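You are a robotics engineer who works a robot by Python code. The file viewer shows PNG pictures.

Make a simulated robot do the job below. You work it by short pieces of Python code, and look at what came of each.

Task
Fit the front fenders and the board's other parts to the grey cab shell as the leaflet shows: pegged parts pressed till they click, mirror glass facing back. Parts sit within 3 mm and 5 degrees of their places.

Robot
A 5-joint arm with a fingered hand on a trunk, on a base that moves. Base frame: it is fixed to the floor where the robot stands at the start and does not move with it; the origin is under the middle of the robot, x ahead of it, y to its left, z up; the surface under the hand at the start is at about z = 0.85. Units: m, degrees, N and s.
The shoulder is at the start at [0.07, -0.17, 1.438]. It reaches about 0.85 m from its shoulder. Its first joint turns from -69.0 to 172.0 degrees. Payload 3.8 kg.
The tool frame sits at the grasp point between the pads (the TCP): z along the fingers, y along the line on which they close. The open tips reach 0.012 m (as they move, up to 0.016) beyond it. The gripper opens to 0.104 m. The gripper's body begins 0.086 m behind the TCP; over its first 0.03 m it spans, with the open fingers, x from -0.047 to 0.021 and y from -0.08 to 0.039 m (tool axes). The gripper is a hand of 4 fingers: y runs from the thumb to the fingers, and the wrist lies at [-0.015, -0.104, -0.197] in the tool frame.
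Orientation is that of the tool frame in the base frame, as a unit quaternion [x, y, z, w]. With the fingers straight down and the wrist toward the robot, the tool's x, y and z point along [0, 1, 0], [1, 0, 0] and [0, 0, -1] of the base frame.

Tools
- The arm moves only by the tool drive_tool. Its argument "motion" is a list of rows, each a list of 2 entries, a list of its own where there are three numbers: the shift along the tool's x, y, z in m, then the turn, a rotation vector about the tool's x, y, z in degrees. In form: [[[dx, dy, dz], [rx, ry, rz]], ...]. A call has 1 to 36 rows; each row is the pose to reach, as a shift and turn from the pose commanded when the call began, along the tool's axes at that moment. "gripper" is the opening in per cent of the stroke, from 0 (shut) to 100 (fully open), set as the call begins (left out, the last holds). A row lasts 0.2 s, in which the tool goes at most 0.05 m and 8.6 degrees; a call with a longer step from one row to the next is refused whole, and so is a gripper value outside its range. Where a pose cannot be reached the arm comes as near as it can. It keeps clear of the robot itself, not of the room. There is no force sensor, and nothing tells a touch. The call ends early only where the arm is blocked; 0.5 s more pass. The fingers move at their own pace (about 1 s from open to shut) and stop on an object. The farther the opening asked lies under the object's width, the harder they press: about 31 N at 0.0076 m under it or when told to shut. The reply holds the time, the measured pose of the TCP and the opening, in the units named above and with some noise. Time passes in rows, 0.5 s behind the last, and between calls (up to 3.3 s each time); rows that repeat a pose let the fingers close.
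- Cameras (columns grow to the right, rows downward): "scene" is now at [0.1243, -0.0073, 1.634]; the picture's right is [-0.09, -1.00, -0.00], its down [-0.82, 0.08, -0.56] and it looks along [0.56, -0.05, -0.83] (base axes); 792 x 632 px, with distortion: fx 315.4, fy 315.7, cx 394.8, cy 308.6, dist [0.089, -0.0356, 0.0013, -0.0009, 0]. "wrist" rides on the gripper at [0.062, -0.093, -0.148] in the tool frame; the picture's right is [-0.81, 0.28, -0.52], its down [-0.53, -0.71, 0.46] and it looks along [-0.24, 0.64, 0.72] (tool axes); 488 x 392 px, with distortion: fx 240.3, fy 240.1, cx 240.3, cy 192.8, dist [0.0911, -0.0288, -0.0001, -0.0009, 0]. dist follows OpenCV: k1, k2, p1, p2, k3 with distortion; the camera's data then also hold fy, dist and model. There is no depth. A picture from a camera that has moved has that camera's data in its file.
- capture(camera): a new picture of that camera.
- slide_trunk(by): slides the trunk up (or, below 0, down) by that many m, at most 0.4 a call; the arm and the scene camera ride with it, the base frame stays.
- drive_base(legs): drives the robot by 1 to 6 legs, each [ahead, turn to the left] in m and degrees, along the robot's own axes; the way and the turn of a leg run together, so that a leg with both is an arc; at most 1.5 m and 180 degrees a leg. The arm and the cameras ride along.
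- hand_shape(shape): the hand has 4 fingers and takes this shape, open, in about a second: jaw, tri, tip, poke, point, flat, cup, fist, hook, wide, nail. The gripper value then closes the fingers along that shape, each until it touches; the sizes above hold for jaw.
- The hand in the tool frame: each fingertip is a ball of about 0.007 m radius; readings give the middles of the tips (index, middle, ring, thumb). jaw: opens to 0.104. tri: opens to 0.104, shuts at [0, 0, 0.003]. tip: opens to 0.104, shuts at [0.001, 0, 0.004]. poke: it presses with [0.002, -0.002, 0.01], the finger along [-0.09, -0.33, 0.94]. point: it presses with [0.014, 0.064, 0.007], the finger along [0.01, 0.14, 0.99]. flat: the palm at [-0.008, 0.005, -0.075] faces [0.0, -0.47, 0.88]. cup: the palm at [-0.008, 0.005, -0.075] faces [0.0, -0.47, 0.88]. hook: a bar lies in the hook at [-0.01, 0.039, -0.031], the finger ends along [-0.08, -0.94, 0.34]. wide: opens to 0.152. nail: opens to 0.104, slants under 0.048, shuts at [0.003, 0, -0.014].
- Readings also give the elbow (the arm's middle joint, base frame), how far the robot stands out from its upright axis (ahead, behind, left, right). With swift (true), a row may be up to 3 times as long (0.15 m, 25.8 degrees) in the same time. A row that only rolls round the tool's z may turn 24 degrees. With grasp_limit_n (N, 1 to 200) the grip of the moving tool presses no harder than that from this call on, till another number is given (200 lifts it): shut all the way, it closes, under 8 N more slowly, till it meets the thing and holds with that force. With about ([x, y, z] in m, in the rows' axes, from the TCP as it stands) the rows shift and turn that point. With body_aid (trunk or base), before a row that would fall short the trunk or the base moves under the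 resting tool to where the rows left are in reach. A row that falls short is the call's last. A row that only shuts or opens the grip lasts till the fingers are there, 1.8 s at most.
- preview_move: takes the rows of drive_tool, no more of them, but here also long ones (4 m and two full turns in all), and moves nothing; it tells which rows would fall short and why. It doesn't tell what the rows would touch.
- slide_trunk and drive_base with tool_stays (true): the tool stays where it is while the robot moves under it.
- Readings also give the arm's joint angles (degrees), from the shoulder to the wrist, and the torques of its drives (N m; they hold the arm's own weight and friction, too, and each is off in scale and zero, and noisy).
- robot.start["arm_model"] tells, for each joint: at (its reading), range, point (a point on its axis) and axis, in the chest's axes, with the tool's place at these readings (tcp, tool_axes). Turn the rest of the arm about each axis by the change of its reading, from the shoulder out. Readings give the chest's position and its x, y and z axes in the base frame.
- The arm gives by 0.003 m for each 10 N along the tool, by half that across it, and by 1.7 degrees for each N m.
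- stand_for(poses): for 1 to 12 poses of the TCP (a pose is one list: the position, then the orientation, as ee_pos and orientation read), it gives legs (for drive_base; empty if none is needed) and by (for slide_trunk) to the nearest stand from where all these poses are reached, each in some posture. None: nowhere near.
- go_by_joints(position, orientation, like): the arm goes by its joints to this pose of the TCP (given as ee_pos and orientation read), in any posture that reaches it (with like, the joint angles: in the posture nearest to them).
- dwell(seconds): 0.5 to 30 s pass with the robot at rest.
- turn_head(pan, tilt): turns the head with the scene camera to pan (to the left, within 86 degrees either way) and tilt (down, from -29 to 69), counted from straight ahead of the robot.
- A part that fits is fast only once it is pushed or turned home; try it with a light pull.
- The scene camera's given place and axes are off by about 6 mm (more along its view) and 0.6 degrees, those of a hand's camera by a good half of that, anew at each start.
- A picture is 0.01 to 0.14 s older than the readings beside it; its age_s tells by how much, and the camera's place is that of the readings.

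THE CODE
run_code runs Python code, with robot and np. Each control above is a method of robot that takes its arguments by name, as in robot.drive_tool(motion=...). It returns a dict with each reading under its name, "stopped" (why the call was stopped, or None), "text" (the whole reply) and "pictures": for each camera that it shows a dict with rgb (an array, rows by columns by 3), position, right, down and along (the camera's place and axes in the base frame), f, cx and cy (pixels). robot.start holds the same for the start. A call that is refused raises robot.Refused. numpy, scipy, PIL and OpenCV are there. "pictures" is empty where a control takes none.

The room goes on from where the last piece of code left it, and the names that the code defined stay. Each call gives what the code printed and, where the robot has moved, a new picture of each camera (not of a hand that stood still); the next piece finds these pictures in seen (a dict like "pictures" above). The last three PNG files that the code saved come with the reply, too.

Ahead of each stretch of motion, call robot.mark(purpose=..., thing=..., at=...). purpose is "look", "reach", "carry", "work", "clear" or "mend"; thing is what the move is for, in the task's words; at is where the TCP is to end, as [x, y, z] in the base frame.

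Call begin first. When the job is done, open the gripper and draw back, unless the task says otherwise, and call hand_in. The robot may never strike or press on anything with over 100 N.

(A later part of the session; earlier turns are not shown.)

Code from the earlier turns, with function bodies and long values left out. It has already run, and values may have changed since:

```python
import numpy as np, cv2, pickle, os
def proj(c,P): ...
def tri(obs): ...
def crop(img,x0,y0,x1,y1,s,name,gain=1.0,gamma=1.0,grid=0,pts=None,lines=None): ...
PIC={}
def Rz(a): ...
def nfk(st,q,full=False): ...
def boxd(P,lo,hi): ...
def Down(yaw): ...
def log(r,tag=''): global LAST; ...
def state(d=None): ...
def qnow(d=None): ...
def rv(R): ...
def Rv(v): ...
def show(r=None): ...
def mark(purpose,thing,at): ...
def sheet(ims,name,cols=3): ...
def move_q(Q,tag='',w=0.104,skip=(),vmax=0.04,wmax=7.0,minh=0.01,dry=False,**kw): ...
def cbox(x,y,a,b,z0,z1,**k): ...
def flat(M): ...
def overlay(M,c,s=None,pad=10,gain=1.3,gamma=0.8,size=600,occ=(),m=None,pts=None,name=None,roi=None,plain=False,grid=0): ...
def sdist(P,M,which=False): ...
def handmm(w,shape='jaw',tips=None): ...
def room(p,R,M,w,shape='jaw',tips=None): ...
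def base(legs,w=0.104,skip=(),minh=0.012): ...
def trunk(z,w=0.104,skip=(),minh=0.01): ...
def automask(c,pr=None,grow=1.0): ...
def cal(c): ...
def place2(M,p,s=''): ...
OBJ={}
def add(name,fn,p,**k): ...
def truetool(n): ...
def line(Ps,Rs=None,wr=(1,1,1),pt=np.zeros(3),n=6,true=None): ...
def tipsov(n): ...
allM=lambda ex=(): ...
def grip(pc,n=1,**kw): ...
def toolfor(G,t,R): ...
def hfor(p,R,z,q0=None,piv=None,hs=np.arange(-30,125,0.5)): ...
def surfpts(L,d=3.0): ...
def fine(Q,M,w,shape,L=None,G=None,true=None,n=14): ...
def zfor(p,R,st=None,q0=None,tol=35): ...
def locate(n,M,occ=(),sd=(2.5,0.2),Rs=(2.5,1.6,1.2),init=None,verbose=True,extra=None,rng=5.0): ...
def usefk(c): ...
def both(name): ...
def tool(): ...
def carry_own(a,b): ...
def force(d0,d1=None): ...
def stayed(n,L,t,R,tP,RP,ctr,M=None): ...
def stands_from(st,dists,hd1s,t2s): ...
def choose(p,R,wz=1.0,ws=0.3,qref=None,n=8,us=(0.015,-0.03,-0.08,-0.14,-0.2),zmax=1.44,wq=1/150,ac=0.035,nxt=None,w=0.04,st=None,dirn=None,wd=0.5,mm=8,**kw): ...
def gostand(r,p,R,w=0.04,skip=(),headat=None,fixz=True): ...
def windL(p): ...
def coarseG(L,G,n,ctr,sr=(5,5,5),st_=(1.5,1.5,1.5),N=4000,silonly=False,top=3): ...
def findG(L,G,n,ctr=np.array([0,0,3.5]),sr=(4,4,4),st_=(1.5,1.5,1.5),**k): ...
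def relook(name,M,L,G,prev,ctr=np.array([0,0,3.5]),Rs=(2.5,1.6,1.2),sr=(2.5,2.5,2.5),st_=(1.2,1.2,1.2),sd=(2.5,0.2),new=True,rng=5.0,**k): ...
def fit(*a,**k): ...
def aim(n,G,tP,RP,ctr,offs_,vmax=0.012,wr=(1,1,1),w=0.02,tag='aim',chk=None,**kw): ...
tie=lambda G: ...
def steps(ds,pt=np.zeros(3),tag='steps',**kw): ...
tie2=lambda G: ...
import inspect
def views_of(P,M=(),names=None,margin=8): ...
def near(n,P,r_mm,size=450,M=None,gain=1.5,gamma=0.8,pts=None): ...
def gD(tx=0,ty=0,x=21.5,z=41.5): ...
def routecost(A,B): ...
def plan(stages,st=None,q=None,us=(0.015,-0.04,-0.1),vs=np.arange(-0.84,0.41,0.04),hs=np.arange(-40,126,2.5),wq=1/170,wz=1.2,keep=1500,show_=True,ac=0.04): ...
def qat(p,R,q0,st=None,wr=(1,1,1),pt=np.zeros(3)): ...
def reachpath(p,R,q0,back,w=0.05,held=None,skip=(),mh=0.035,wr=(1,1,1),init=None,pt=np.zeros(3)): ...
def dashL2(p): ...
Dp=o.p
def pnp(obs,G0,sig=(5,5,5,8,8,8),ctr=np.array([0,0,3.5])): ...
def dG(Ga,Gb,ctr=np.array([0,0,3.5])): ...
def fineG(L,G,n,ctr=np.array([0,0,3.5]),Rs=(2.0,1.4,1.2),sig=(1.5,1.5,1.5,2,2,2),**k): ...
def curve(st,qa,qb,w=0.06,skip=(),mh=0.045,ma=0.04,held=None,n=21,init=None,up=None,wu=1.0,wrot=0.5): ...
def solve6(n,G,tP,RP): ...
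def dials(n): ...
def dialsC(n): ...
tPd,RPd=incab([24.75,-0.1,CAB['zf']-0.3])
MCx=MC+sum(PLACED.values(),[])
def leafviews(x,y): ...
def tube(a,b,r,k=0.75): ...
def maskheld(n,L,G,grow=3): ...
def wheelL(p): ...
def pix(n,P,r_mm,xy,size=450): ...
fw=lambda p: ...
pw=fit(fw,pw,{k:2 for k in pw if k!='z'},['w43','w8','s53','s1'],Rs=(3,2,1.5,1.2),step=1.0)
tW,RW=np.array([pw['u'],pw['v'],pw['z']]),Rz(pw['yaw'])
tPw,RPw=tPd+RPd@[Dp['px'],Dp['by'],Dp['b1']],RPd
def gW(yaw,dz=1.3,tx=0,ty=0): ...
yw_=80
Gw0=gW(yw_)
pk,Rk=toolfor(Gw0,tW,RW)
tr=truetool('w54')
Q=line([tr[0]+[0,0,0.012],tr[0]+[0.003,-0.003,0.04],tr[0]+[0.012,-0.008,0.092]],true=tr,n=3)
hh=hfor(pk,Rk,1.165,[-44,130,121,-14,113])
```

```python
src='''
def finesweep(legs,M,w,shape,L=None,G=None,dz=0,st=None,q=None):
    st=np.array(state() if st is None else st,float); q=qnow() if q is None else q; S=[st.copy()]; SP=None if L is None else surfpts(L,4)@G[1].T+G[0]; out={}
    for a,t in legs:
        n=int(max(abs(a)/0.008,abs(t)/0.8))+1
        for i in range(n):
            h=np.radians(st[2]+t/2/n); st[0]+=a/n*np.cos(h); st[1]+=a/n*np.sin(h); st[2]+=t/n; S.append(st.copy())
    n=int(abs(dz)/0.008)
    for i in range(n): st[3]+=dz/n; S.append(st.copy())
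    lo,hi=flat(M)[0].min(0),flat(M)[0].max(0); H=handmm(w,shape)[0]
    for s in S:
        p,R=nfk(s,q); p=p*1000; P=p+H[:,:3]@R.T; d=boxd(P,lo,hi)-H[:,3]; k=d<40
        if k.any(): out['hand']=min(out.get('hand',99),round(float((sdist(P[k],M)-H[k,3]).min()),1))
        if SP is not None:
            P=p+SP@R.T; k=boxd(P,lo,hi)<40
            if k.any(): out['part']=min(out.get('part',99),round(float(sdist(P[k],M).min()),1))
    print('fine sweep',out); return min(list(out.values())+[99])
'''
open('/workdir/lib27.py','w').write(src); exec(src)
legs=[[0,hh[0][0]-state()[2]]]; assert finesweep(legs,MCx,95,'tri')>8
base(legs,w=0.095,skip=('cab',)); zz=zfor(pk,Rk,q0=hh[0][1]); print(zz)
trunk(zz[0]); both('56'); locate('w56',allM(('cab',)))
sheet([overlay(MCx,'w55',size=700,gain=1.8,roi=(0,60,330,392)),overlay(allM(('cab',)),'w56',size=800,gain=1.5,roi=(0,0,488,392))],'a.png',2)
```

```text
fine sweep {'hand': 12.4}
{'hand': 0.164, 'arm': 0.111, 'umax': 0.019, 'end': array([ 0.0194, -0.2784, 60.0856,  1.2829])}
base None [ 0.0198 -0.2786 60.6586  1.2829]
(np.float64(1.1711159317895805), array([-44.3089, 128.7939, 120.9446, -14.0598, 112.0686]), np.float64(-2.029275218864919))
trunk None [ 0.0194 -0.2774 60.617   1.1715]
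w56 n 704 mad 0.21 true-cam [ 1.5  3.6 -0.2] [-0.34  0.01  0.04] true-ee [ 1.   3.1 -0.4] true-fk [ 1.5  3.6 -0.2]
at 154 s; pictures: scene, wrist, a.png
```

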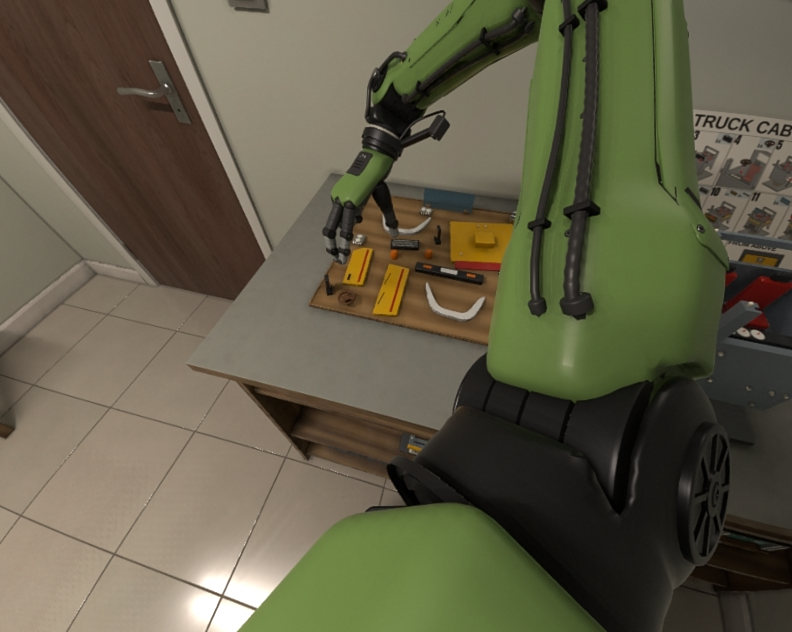

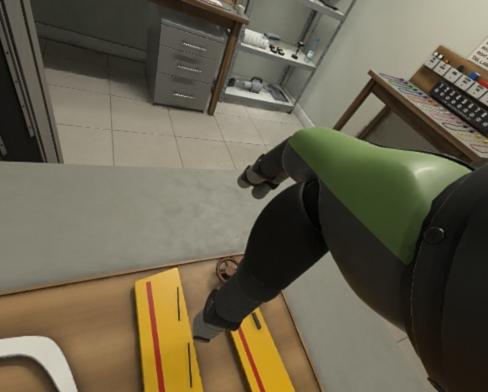

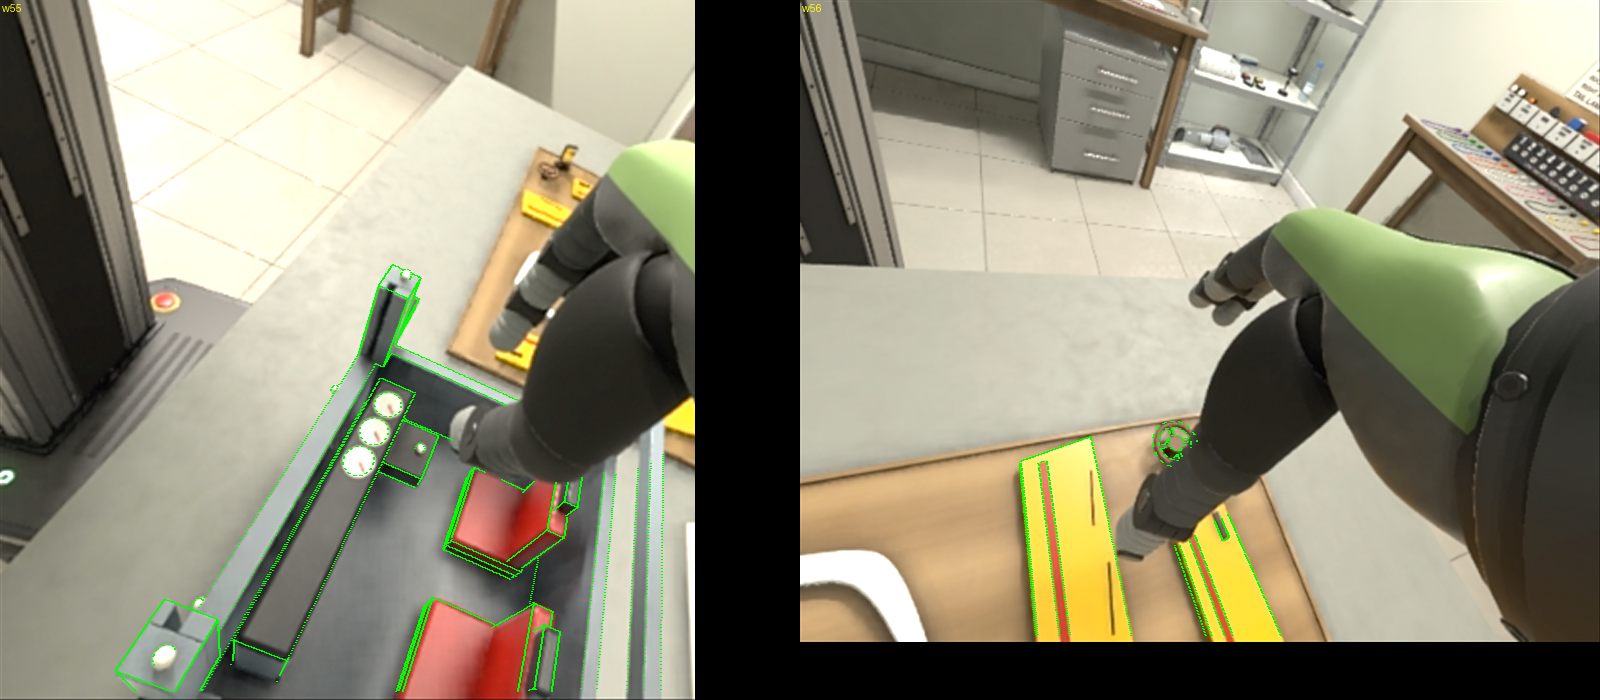

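```python
locate('s56',allM(('cab',))+MCx,sd=(1.5,0.2),rng=0,verbose=False)
Pm1=np.array([517,28,875.]); vs=views_of(Pm1); print(vs[:12])
sheet([near(n,Pm1,34,450,gain=2.2) for n in ['w43','w8','w55','s53','s56','s44']],'a.png',3)
Pm2=np.array([733,-163,875.]); vs=views_of(Pm2); print(vs[:12])
sheet([near(v[1],Pm2,34,450,gain=2.2) for v in vs[:9]],'b.png',3)
```

```text
[(0.94, 'w43', [114.0, 218.0], [-0.6, -0.48, 0.64]), (1.62, 's55', [54.0, 516.0], [-0.49, -0.45, 0.75]), (1.63, 's50', [55.0, 516.0], [-0.49, -0.45, 0.75]), (1.63, 's51', [55.0, 516.0], [-0.49, -0.45, 0.75]), (1.63, 's52', [55.0, 515.0], [-0.49, -0.44, 0.75]), (1.63, 's53', [55.0, 515.0], [-0.49, -0.45, 0.75]), (1.64, 's54', [57.0, 517.0], [-0.49, -0.44, 0.75]), (1.7, 'w8', [176.0, 208.0], [0.39, -0.34, 0.85]), (1.85, 's1', [122.0, 580.0], [-0.53, -0.13, 0.84]), (1.92, 's48', [106.0, 524.0], [-0.44, -0.4, 0.8]), (1.92, 's49', [106.0, 524.0], [-0.44, -0.4, 0.8]), (2.08, 's56', [329.0, 284.0], [-0.59, -0.37, 0.72])]
[(1.03, 'w32', [67.0, 359.0], [-0.02, 0.83, 0.56]), (1.34, 'w3', [75.0, 132.0], [-0.31, -0.54, 0.78]), (1.69, 'w2', [72.0, 177.0], [-0.25, -0.44, 0.86]), (2.17, 's1', [61.0, 457.0], [-0.68, 0.08, 0.73]), (2.19, 's50', [149.0, 352.0], [-0.7, -0.19, 0.69]), (2.19, 's51', [149.0, 352.0], [-0.7, -0.19, 0.69]), (2.19, 's53', [149.0, 352.0], [-0.7, -0.19, 0.69]), (2.19, 's55', [148.0, 351.0], [-0.7, -0.19, 0.69]), (2.2, 's52', [149.0, 352.0], [-0.7, -0.19, 0.69]), (2.2, 's54', [150.0, 353.0], [-0.7, -0.19, 0.69]), (2.39, 's28', [589.0, 305.0], [-0.73, 0.15, 0.67]), (2.39, 's56', [438.0, 234.0], [-0.78, -0.07, 0.62])]
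at 154 s; pictures: a.png, b.png
```

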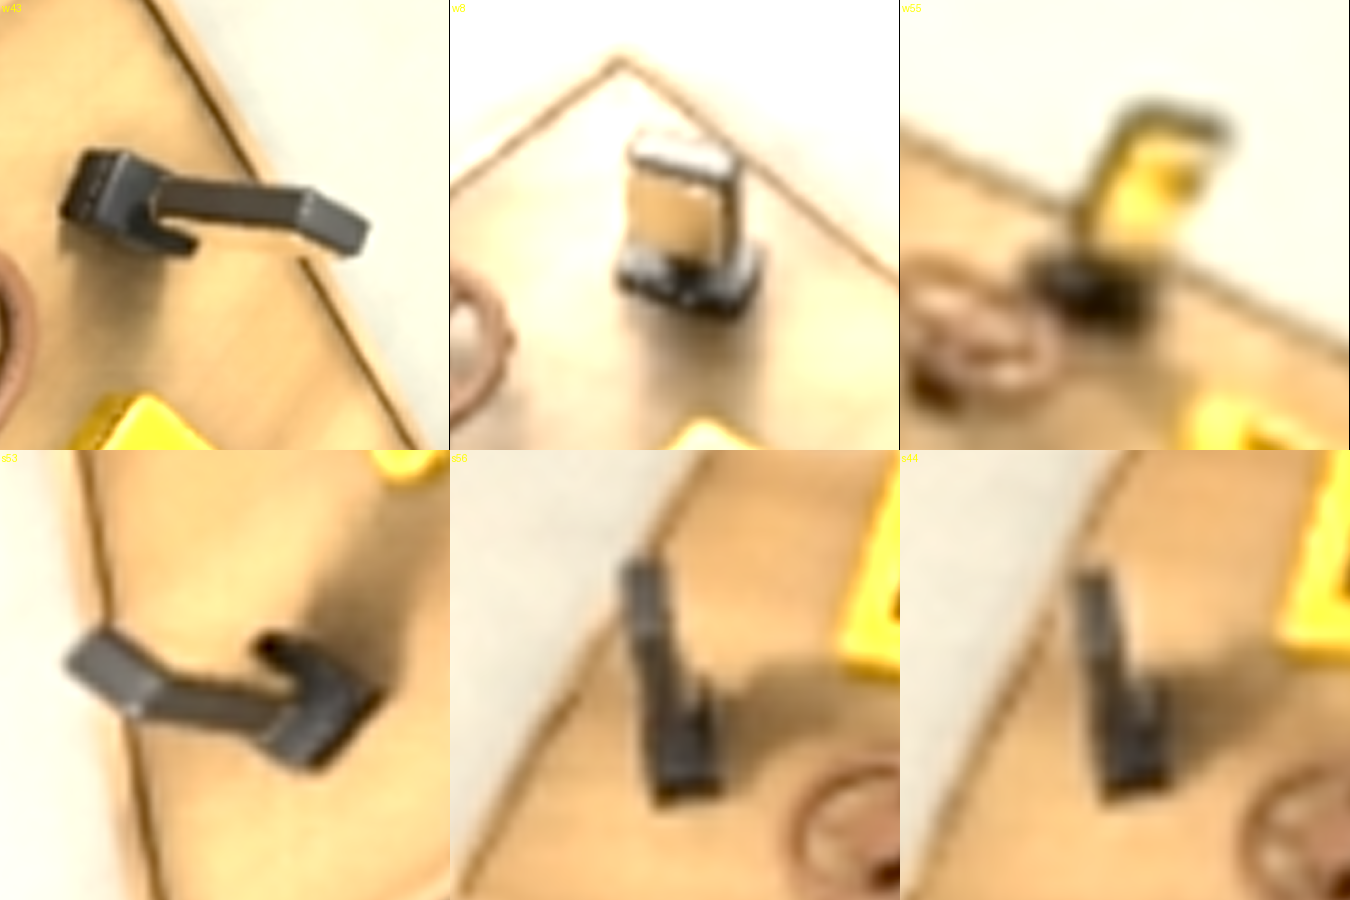

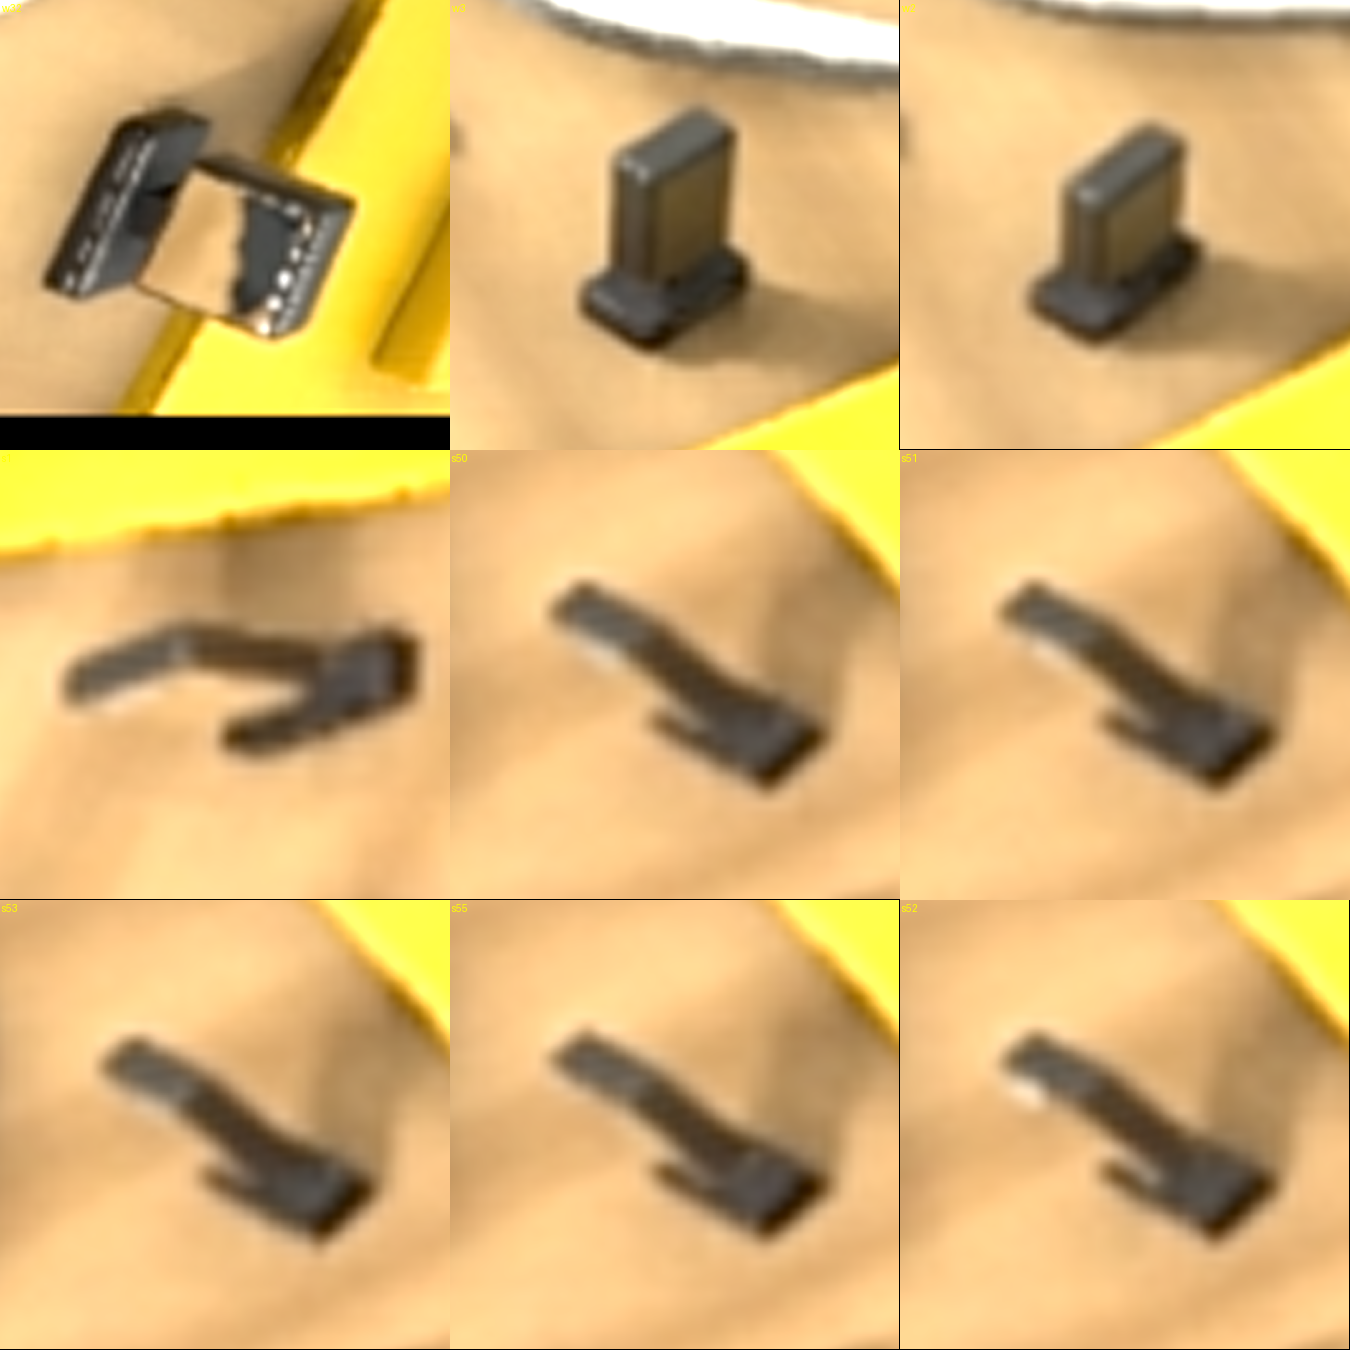

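```python
def mirrorL(p): return [cbox(0,0,p['fa'],p['fb'],0,p['fh'],rho=0.6),cbox(0,0,4,4,p['fh']-0.5,p['h0']+0.5,use=False),cbox(p['hx'],0,p['ha'],p['hb'],p['h0'],p['h1'],rho=0.8)]
for n in ('w2','w3','w32'):
    if PIC[n].get('mask') is None: automask(PIC[n])
for n in ('w3','w32'): locate(n,allM(('cab','wheel')))
def tri_(P,r,*obs): 
    Q,res=tri([(cal(n),pix(n,P,r,xy)) for n,xy in obs]); print((Q*1000).round(1),res); return Q*1000
t1=tri_(Pm1,34,('w43',(333,222)),('w8',(232,152)),('s53',(122,222)))
t2=tri_(Pm2,34,('w32',(312,270)),('w3',(228,145)),('s53',(152,172)))
pm=dict(u1=t1[0],v1=t1[1],yaw1=-85,u2=t2[0],v2=t2[1],yaw2=-80,z=852.2,fa=12,fb=24,fh=7,h0=13,h1=t1[2]-852.2,ha=6,hb=19,hx=0)
fm=lambda p:place2(mirrorL(p),p,'1')+place2(mirrorL(p),p,'2')
vv=['w43','w8','s53','s56','w32','w3','w2','s1']
pm=fit(fm,pm,{k:(6 if k[:3]=='yaw' else 2) for k in pm if k not in('z','hx')},vv,Rs=(3,2,1.5,1.2),step=1.0)
sheet([near(n,Pm1,34,400,M=fm(pm),gain=1.8) for n in vv[:4]]+[near(n,Pm2,34,400,M=fm(pm),gain=1.8) for n in vv[4:]],'a.png',4)
Pb1,Pb2=np.array([675,-153,860.]),np.array([653,-76,860.]); print(views_of(Pb1)[:5],views_of(Pb2)[:5])
sheet([near(v[1],P,20,300,gain=1.6) for P in (Pb1,Pb2) for v in views_of(P)[:5]],'b.png',5)
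```

```text
w3 n 1172 mad 0.31 true-cam [ 2.1 -1.1 -1.9] [0.01 0.43 0.22] true-ee [ 2.3 -0.1 -1.9] true-fk [ 2.5 -0.  -1.8]
w32 n 403 mad 0.34 true-cam [ 1.1  0.9 -0.3] [-0.01  0.07 -0.  ] true-ee [-1.   1.7 -0.2] true-fk [ 1.1  0.9 -0.3]
[516.4  30.5 893.7] [array([-0.3 , -0.12]), array([-0.24,  0.31]), array([-0.72,  0.16])]
[ 732.3 -162.4  894. ] [array([ 0.77, -0.88]), array([-0.87,  0.32]), array([-0.12, -0.1 ])]
u1=517.51(0.09) v1=30.71(0.07) yaw1=-65.30(0.44) u2=732.86(0.05) v2=-162.64(0.06) yaw2=-67.39(0.48) fa=13.31(0.10) fb=24.06(0.16) fh=7.79(0.09) h0=15.12(0.13) h1=41.92(0.10) ha=7.52(0.11) hb=18.32(0.13)
   w43:n188/0.41 w8:n72/0.73 s53:n171/0.24 s56:n93/0.32 w32:n226/0.25 w3:n115/0.41 w2:n82/0.29 s1:n185/0.36
[(1.22, 'w3', [13.0, 143.0], [-0.16, -0.56, 0.81]), (1.57, 'w2', [24.0, 190.0], [-0.13, -0.45, 0.88]), (2.12, 's55', [156.0, 377.0], [-0.65, -0.21, 0.73]), (2.13, 's50', [156.0, 377.0], [-0.65, -0.21, 0.73]), (2.13, 's51', [156.0, 377.0], [-0.65, -0.21, 0.73])] [(1.99, 's55', [114.0, 410.0], [-0.62, -0.3, 0.72]), (2.0, 's50', [115.0, 410.0], [-0.62, -0.3, 0.73]), (2.0, 's51', [115.0, 410.0], [-0.62, -0.3, 0.73]), (2.0, 's52', [116.0, 410.0], [-0.62, -0.3, 0.72]), (2.0, 's53', [115.0, 410.0], [-0.62, -0.3, 0.72])]
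at 154 s; pictures: a.png, b.png
```

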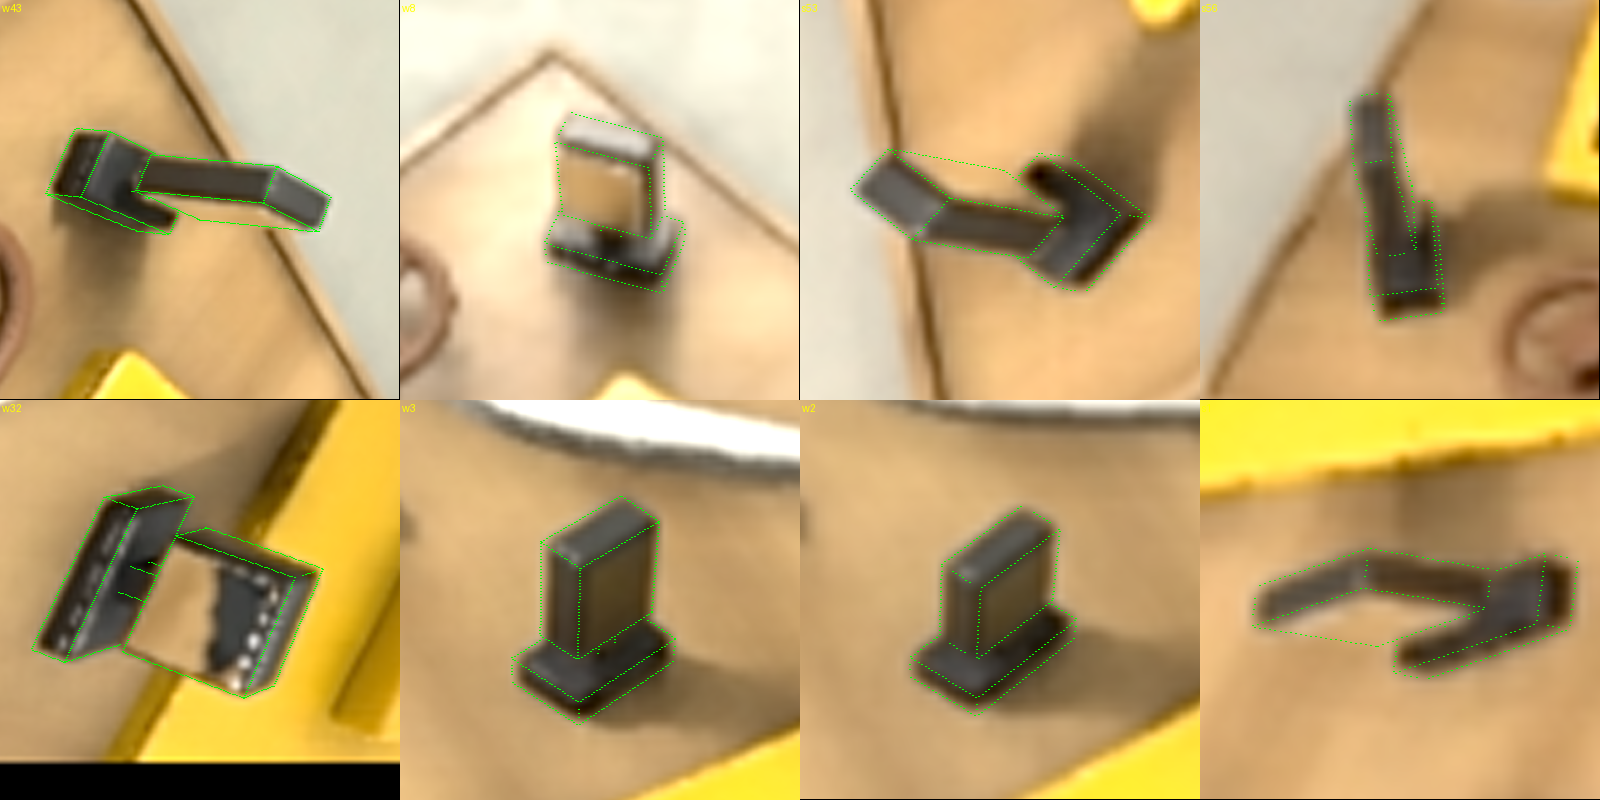

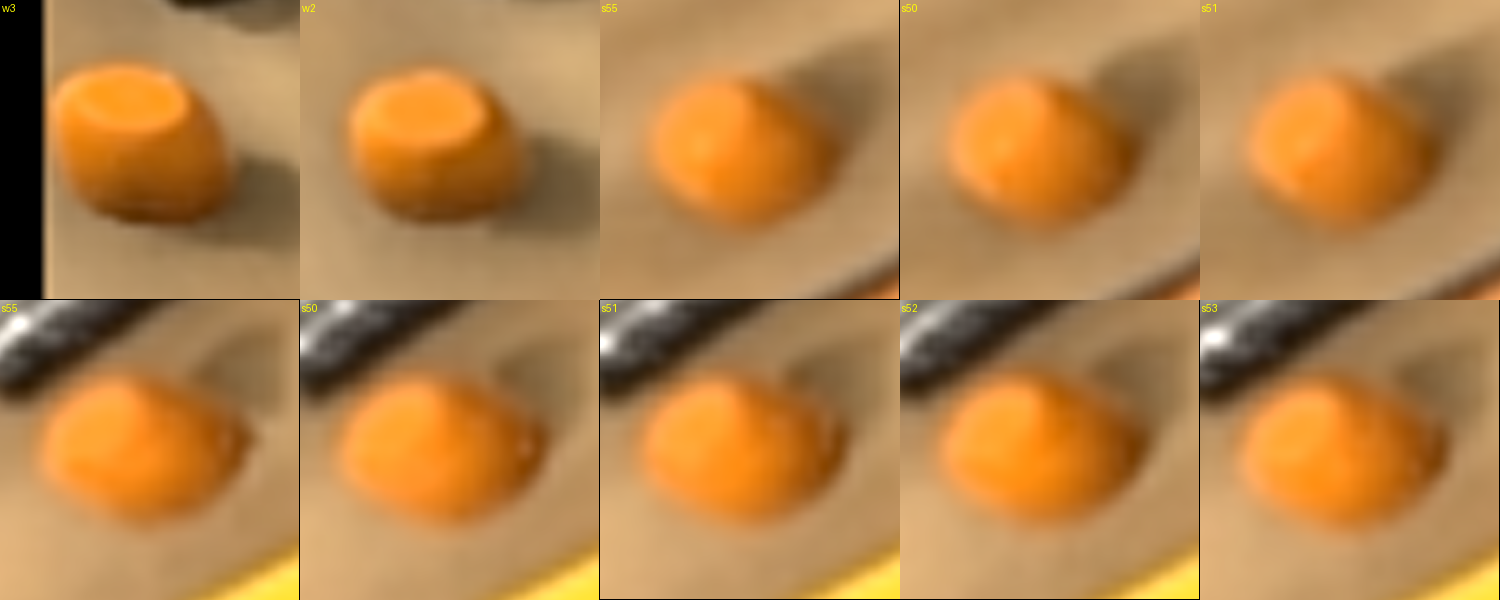

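```python
add('mirrors',fm,pm); OBJ['mirrors'].sig.update(z=0.1,hx=0.3)
for y in (45,55,65,72,80,90,100,110):
    p,R=toolfor(gW(y),tW,RW); print(y,[{k:v for k,v in room(p*1000,R,allM(('cab','wheel')),w,'tri').items() if v<15} for w in (35,42)])
```

```text
45 [{'index': 0.5, 'middle': 9.9}, {'index': -0.2, 'middle': 8.7}]
55 [{'index': -0.5, 'middle': 6.1}, {'index': -1.8, 'middle': 5.5}]
65 [{'index': 3.4, 'middle': -1.0}, {'index': 1.8, 'middle': -1.7}]
72 [{'index': 6.9, 'middle': -5.2}, {'index': 5.3, 'middle': -5.8}]
80 [{'index': 11.1, 'middle': -9.2, 'ring': 12.4}, {'index': 9.8, 'middle': -10.3, 'ring': 12.4}]
90 [{'middle': -5.1, 'ring': 6.6}, {'middle': -5.5, 'ring': 6.6}]
100 [{'middle': 2.1, 'ring': 2.0}, {'middle': 2.3, 'ring': 2.0}]
110 [{'middle': 9.4, 'ring': -0.1}, {'middle': 9.1, 'ring': -0.1}]
at 154 s; pictures: none, as the robot has not moved
```

```python
print(LAST['fingertips'])
for y in (-20,-10,0,10,20,30,35,40):
    p,R=toolfor(gW(y),tW,RW); print(y,[{k:v for k,v in room(p*1000,R,allM(('cab','wheel')),w,'tri').items() if v<15} for w in (35,44)])
for y in (70,80,90):
    p,R=toolfor(gW(y),tW,RW); print('tip',y,[{k:v for k,v in room(p*1000,R,allM(('cab','wheel')),w,'tip').items() if v<15} for w in (35,44)])
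for y,yp in ((30,30),(20,20),(0,0),(-10,80),(0,90)):
    try:
        pk_=toolfor(gW(y),tW,RW); pl_=toolfor(gW(yp),tPw,RPw)
        S=plan([dict(poses=[(*pk_,0,'pick %d'%(y))],ws=0.15,zmax=1.4),dict(poses=[(*pl_,0,'place %d'%yp)],ws=0.2,zmax=1.42)])
    except AssertionError: print(y,'none')
```

```text
[[0.0092, 0.06, 0.0035], [-0.0092, 0.0587, 0.0036], [-0.0251, -0.0069, -0.0551], [0.0, -0.06, 0.0012]]
-20 [{'index': 13.2, 'middle': 12.6}, {'index': 9.8, 'middle': 10.7}]
-10 [{'index': 13.0, 'middle': 10.0}, {'index': 9.3, 'middle': 8.2}]
0 [{'index': 13.5, 'middle': 8.5}, {'index': 9.7, 'middle': 6.8}]
10 [{'index': 14.7, 'middle': 7.7}, {'index': 11.0, 'middle': 5.9}]
20 [{'index': 13.4, 'middle': 7.5}, {'index': 13.1, 'middle': 5.7}]
30 [{'index': 7.8, 'middle': 7.9}, {'index': 7.5, 'middle': 6.2}]
35 [{'index': 5.1, 'middle': 8.4}, {'index': 4.7, 'middle': 6.7}]
40 [{'index': 2.6, 'middle': 9.0}, {'index': 2.1, 'middle': 7.4}]
tip 70 [{'index': 2.5, 'middle': 2.1}, {'index': 0.5, 'middle': 2.1}]
tip 80 [{'index': 6.9, 'middle': -1.4, 'ring': 12.4}, {'index': 5.0, 'middle': -1.4, 'ring': 12.4}]
tip 90 [{'index': 11.7, 'middle': 0.7, 'ring': 6.6}, {'index': 10.5, 'middle': 0.7, 'ring': 6.6}]
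cost 3.75
  pick 30        u 0.015 v -0.28 h  95 z 1.391 q [-52.  62. 108. -55. 114.] sens [0.4 1.2 0.3] arm 0.101 [[0.0, 34.38]]
  place 30       u -0.100 v -0.56 h  35 z 1.390 q [-56. 134. 120. -34. 139.] sens [-0.1 -0.4  1.6] arm 0.101 [[0.0, -27.33], [-0.3, 0.0], [0.0, -32.67]]
cost 3.72
  pick 20        u 0.015 v -0.28 h  78 z 1.376 q [-19.  37. 109. -73.  72.] sens [ 1.3 -0.4  1. ] arm 0.072 [[0.0, 16.88]]
  place 20       u -0.040 v -0.84 h  65 z 1.417 q [  6.  27. 117. -97.  49.] sens [ 1.6 -1.6  0.7] arm 0.065 [[0.0, 6.89], [-0.56, 0.0], [0.0, -19.39]]
cost 3.76
  pick 0         u 0.015 v -0.28 h  78 z 1.317 q [-12.  38. 116. -97.  85.] sens [ 1.8 -1.2  1.3] arm 0.070 [[0.0, 16.88]]
  place 0        u -0.100 v -0.72 h  55 z 1.419 q [  5.  31. 115. -99.  59.] sens [ 1.1 -2.   0.8] arm 0.086 [[0.0, -2.15], [-0.45, 0.0], [0.0, -20.35]]
cost 4.42
  pick -10       u 0.015 v -0.28 h  85 z 1.387 q [-18.  38. 104. -91. 103.] sens [ 1.5 -0.8  1.3] arm 0.111 [[0.0, 24.38]]
  place 80       u -0.040 v -0.84 h  62 z 1.346 q [-46. 128. 115. -12. 115.] sens [ 0.1 -2.   2. ] arm 0.098 [[0.0, -0.61], [-0.56, 0.0], [0.0, -21.89]]
cost 4.33
  pick 0         u 0.015 v -0.28 h  80 z 1.345 q [-16.  39. 112. -92.  90.] sens [ 1.7 -1.   1.3] arm 0.098 [[0.0, 19.38]]
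  place 90       u 0.019 v -0.28 h   5 z 1.345 q [-50. 128.  99.  41.  57.] sens [-2.6 -1.2  1.6] arm 0.098 [[0.0, -75.0]]
at 154 s; pictures: none, as the robot has not moved
```

```python
s=inspect.getsource(handmm) if False else open('/workdir/lib10.py').read()
s=s[s.index('def handmm'):s.index('def room')]
s=s.replace("xi=0.5 if two else 5.7;","xi=0.5 if two else 9.2 if shape=='tri' else 5.7;").replace("(-11,h+0.7,4+dz)","(-9.2 if shape=='tri' else -11,h+0.3,3.8+dz)").replace("(xi+4,29+15*k+8*bend,-29,8)","(min(xi+4,10),29+15*k+8*bend,-29,8)").replace("chain('middle',[(*T[1],7),(-11,T[1][1]+15-13*k,T[1][2]-7,7.3),(-11,41+14*k,-25,8)","chain('middle',[(*T[1],7),(T[1][0],T[1][1]+15-13*k,T[1][2]-7,7.3),(T[1][0],41+14*k,-25,8)")
open('/workdir/lib28.py','w').write(s); exec(s)
def gW(yaw,dz=1.3,tx=0,ty=0):
    Rt=Down(yaw)@Rv([tx,ty,0]); pt=np.array([0,0,pw['zc']+dz])-Rt@[0,-1.0,3.2]; return (-Rt.T@pt,Rt.T)
for y in (110,120,130,140,150,160,170):
    p,R=toolfor(gW(y),tW,RW); p2,R2=toolfor(gW(y-90),tPw,RPw); print(y,[{k:v for k,v in room(p*1000,R,allM(('cab','wheel')),w,'tri').items() if v<12} for w in (35,44)],{k:v for k,v in room(p2*1000,R2,MCx,35,'tri').items() if v<12})
for y in (120,135,150,165):
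    try:
        pk_=toolfor(gW(y),tW,RW); pl_=toolfor(gW(y-90),tPw,RPw)
        S=plan([dict(poses=[(*pk_,0,'pick %d'%(y))],ws=0.15,zmax=1.4),dict(poses=[(*pl_,0,'place %d'%(y-90))],ws=0.2,zmax=1.42)])
    except AssertionError: print(y,'none')
c=cal('s56'); p,R=truetool('w56'); Hs,N=handmm(104,'tri',LAST['fingertips']); k=np.isin(N,['ring','middle','index']); P=p+Hs[k,:3]@R.T/1000; uv=proj(c,P)
sheet([crop(c,310,160,420,280,6,None,2.2,0.8),crop(c,310,160,420,280,6,None,2.2,0.8,pts=uv)],'a.png',2)
```

```text
110 [{'middle': 10.0, 'ring': 0.2}, {'middle': 9.8, 'ring': 0.2}] {'thumb': 1.1}
120 [{'ring': 1.5}, {'ring': 1.5}] {'index': 10.3, 'thumb': 1.1}
130 [{'ring': 4.7}, {'ring': 4.7}] {'index': 7.7, 'thumb': 1.1}
140 [{'ring': 7.7}, {'ring': 7.7}] {'index': 5.8, 'middle': 11.4, 'thumb': 1.1}
150 [{'ring': 9.9}, {'ring': 9.9}] {'index': 4.6, 'middle': 7.9, 'thumb': 1.2}
160 [{'ring': 11.1}, {'ring': 11.1}] {'index': 4.2, 'middle': 5.7, 'thumb': 2.6}
170 [{}, {'thumb': 11.8}] {'index': 4.6, 'middle': 3.9, 'thumb': 5.2}
cost 2.66
  pick 120       u 0.015 v -0.28 h  62 z 1.146 q [-42. 127. 105.  26.  80.] sens [-0.3 -3.1  1.6] arm 0.092 [[0.0, 1.88]]
  place 30       u 0.019 v -0.28 h  -5 z 1.267 q [-35. 138. 122.  -2. 113.] sens [-2.  -1.6  1.2] arm 0.101 [[0.0, -67.5]]
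cost 2.58
  pick 135       u 0.019 v -0.28 h  62 z 1.120 q [-41. 131. 101.  39.  72.] sens [-0.3 -2.9  1.1] arm 0.092 [[0.0, 1.88]]
  place 45       u 0.019 v -0.28 h  -5 z 1.226 q [-30. 138. 116.  17. 103.] sens [-2.4 -1.6  0.8] arm 0.099 [[0.0, -67.5]]
cost 2.50
  pick 150       u 0.019 v -0.28 h  65 z 1.144 q [-47. 131.  95.  48.  58.] sens [-0.3 -2.6  1.2] arm 0.092 [[0.0, 4.38]]
  place 60       u 0.015 v -0.28 h  -2 z 1.233 q [-32. 135. 110.  28.  90.] sens [-2.5 -1.5  0.7] arm 0.099 [[0.0, -67.5]]
cost 2.45
  pick 165       u 0.015 v -0.28 h  68 z 1.170 q [-54. 133.  88.  56.  45.] sens [-0.3 -2.3  1.2] arm 0.092 [[0.0, 6.88]]
  place 75       u 0.015 v -0.28 h   0 z 1.258 q [-37. 133. 105.  38.  76.] sens [-2.6 -1.4  0.8] arm 0.099 [[0.0, -67.5]]
at 154 s; pictures: a.png
```

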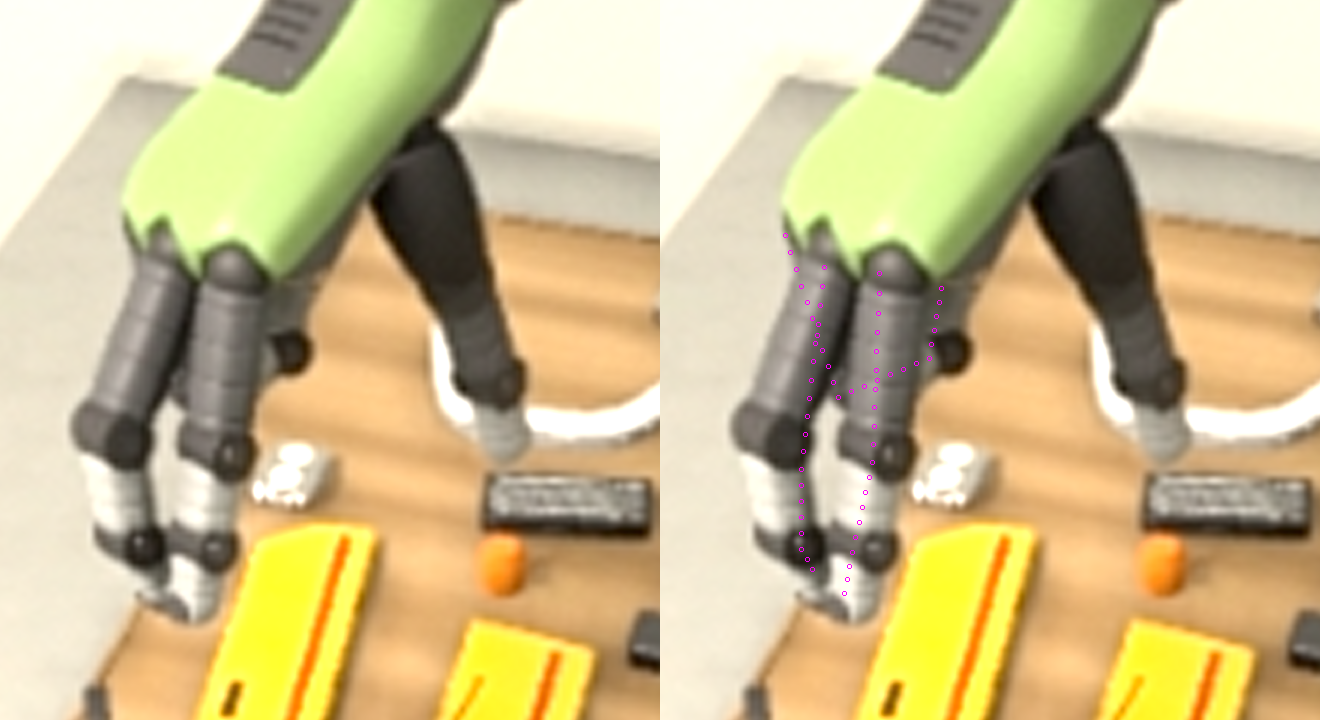

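```python
Gw0=gW(168); pk,Rk=toolfor(Gw0,tW,RW); mark('reach','steering wheel',pk)
hh=hfor(pk,Rk,state()[3],[-54,133,88,56,45]); print(hh)
base([[0,hh[0][0]-state()[2]]],w=0.1); q_,e_=qat(pk,Rk,hh[0][1]); print(q_,e_)
Q=reachpath(pk,Rk,q_,[(0,0,0.07),(0,0,0.024)],w=0.06); MB=allM(('cab',)); r=fine(Q,MB,50,'tri',n=30); assert min(r.values())>8
move_q(Q,'to wheel',w=0.06,skip=('parts',),gripper=46,vmax=0.035); both('57'); locate('w57',MB,init=carry_own('w56','w57'))
print(LAST['fingertips']); overlay(MB,'w57',size=1100,roi=(60,100,400,392),gain=1.5,name='a.png',pts=tipsov('w57'));
```

```text
[(np.float64(67.16659016002559), array([-54.7355, 134.584 ,  88.7316,  56.4856,  43.1007]))]
{'hand': 0.053, 'arm': 0.187, 'umax': 0.019, 'end': array([ 0.0194, -0.2774, 67.1666,  1.1715])}
base None [ 0.0195 -0.2769 67.1272  1.1715]
[-54.7365 134.5722  88.7568  56.5183  43.0701] [-0.0479  0.0125  0.0015]
lean left at the end [-2.8  0.9  0. ]
path len 0.115 direct 0.105 via [ 0.49 -0.01  0.99] [ 0.49 -0.01  0.99] [ 0.5  -0.02  0.94]
room {'index': 23.2, 'middle': 22.9, 'ring': 29.7, 'thumb': 19.4, 'palm': 75.9, 'wrist': 109.4, 'cam': 162.5}
7 rows {'hand': 0.033, 'at': 0.99, 'arm': 0.111, 'self': 0.249, 'qm': 12.2} every row is in reach
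t 157.7 stop None | st [ 0.0196 -0.2773 67.1272  1.1715] q [-52.3 133.9  87.2  62.3  44.7] 
  tcp [ 0.4984 -0.0165  0.8962] y [-0.9854  0.1622  0.0522] z [-0.0541 -0.0074 -0.9985] w 0.0467 tri
w57 n 971 mad 0.29 true-cam [-0.   3.  -0.6] [-0.19  0.01  0.03] true-ee [-1.5  3.3 -0.7] true-fk [-0.   3.  -0.6]
[[0.0088, 0.0314, 0.0041], [-0.0096, 0.0301, 0.0043], [-0.0251, -0.0069, -0.0551], [-0.0002, -0.0316, 0.003]]
at 158 s; pictures: scene, wrist, a.png
```

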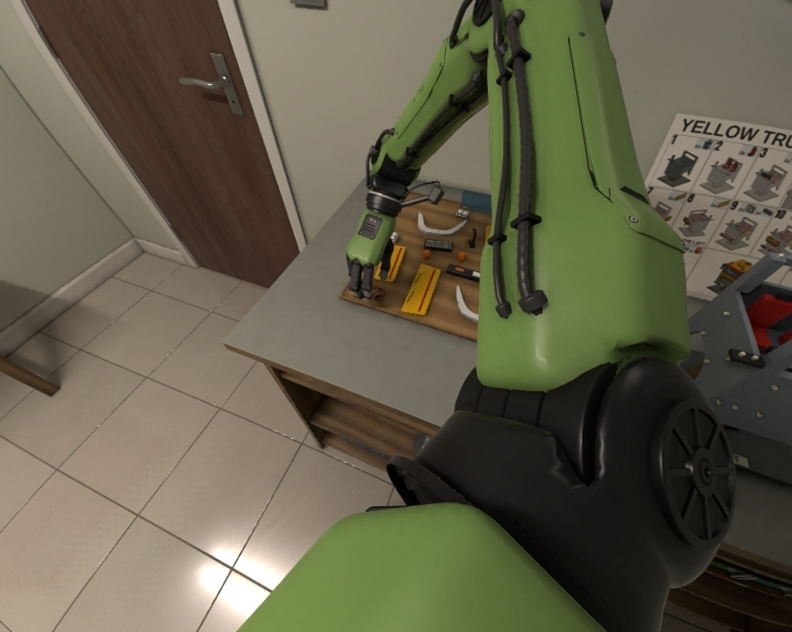

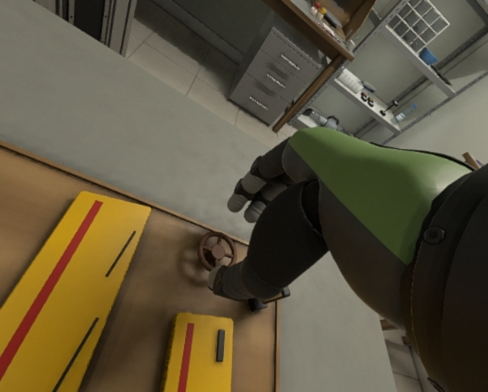

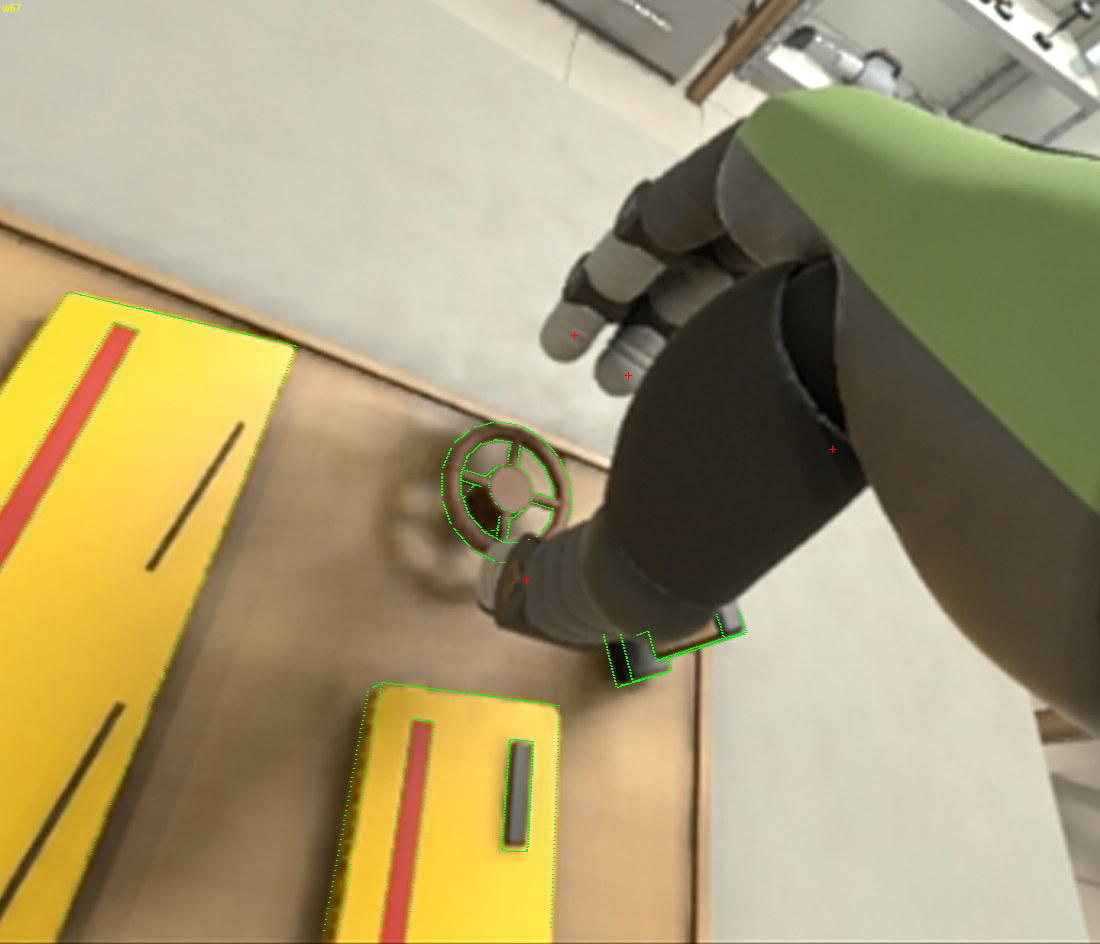

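```python
pw=fit(fw,pw,{k:1 for k in pw if k not in('z',)},['w43','w8','s53','w56','w57','s57'][:5],Rs=(2,1.5,1.2),step=1.0); OBJ['wheel'].p=dict(pw)
Lw=wheelL(pw); tW,RW=np.array([pw['u'],pw['v'],pw['z']]),Rz(pw['yaw'])
Gw0=gW(168,dz=0.8); pk,Rk=toolfor(Gw0,tW,RW); tr=truetool('w57')
Q=line([pk+[0,0,0.011],pk],[Rk,Rk],true=tr,n=3,wr=(3,1,0.3)); fine(Q,allM(('cab',)),46,'tri',true=tr,n=8)
move_q(Q,'down',w=0.046,skip=('parts',),vmax=0.010,minh=0.002); both('58'); locate('w58',allM(('cab',)),init=carry_own('w57','w58'),rng=3)
tp=(tipsov('w58')-tW)@RW; print(tp,np.hypot(tp[:,0],tp[:,1])); print(rv(truetool('w58')[1].T@Rk))
near('w58',tW+[0,0,14],50,800,M=OBJ['wheel'].M(),gain=2,pts=tipsov('w58')).save('a.png')
```

```text
u=498.12(0.04) v=-15.89(0.05) yaw=2.57(0.41) R=16.03(0.03) r=2.33(0.02) rh=6.56(0.08) H=16.29(0.17) zc=14.84(0.06) rs=0.66(0.07)
   w43:n220/0.32 w8:n71/0.35 s53:n82/0.57 w56:n75/0.38 w57:n144/0.36
orientation left over (tool axes) [-0.45  1.14  0.99]
room {'index': 8.0, 'middle': 8.3, 'ring': 10.7, 'thumb': 5.0, 'palm': 52.9, 'wrist': 88.0, 'cam': 143.3}
4 rows {'hand': 0.011, 'at': 0.99, 'arm': 0.092, 'self': 0.255, 'qm': 11.2} every row is in reach
t 158.8 stop None | st [ 0.0198 -0.2775 67.1215  1.1715] q [-54.8 134.2  88.6  57.1  44.5] 
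  tcp [ 0.4968 -0.0208  0.8718] y [-0.9831  0.1831  0.0097] z [-0.013  -0.0171 -0.9998] w 0.0467 tri
w58 n 943 mad 0.31 true-cam [ 0.4  2.7 -1.2] [-0.12  0.02 -0.  ] true-ee [ 0.2  4.  -1.4] true-fk [ 0.4  2.7 -1.2]
[[-33.8439  -2.3624  14.5799]
 [-28.3952  15.2502  13.9499]
 [ 12.0692  23.079   72.5925]
 [ 29.5609  -7.9293  14.815 ]] [33.9263 32.2313 26.0443 30.6059]
[ 0.6142 -1.2907 -1.1602]
at 159 s; pictures: scene, wrist, a.png
```

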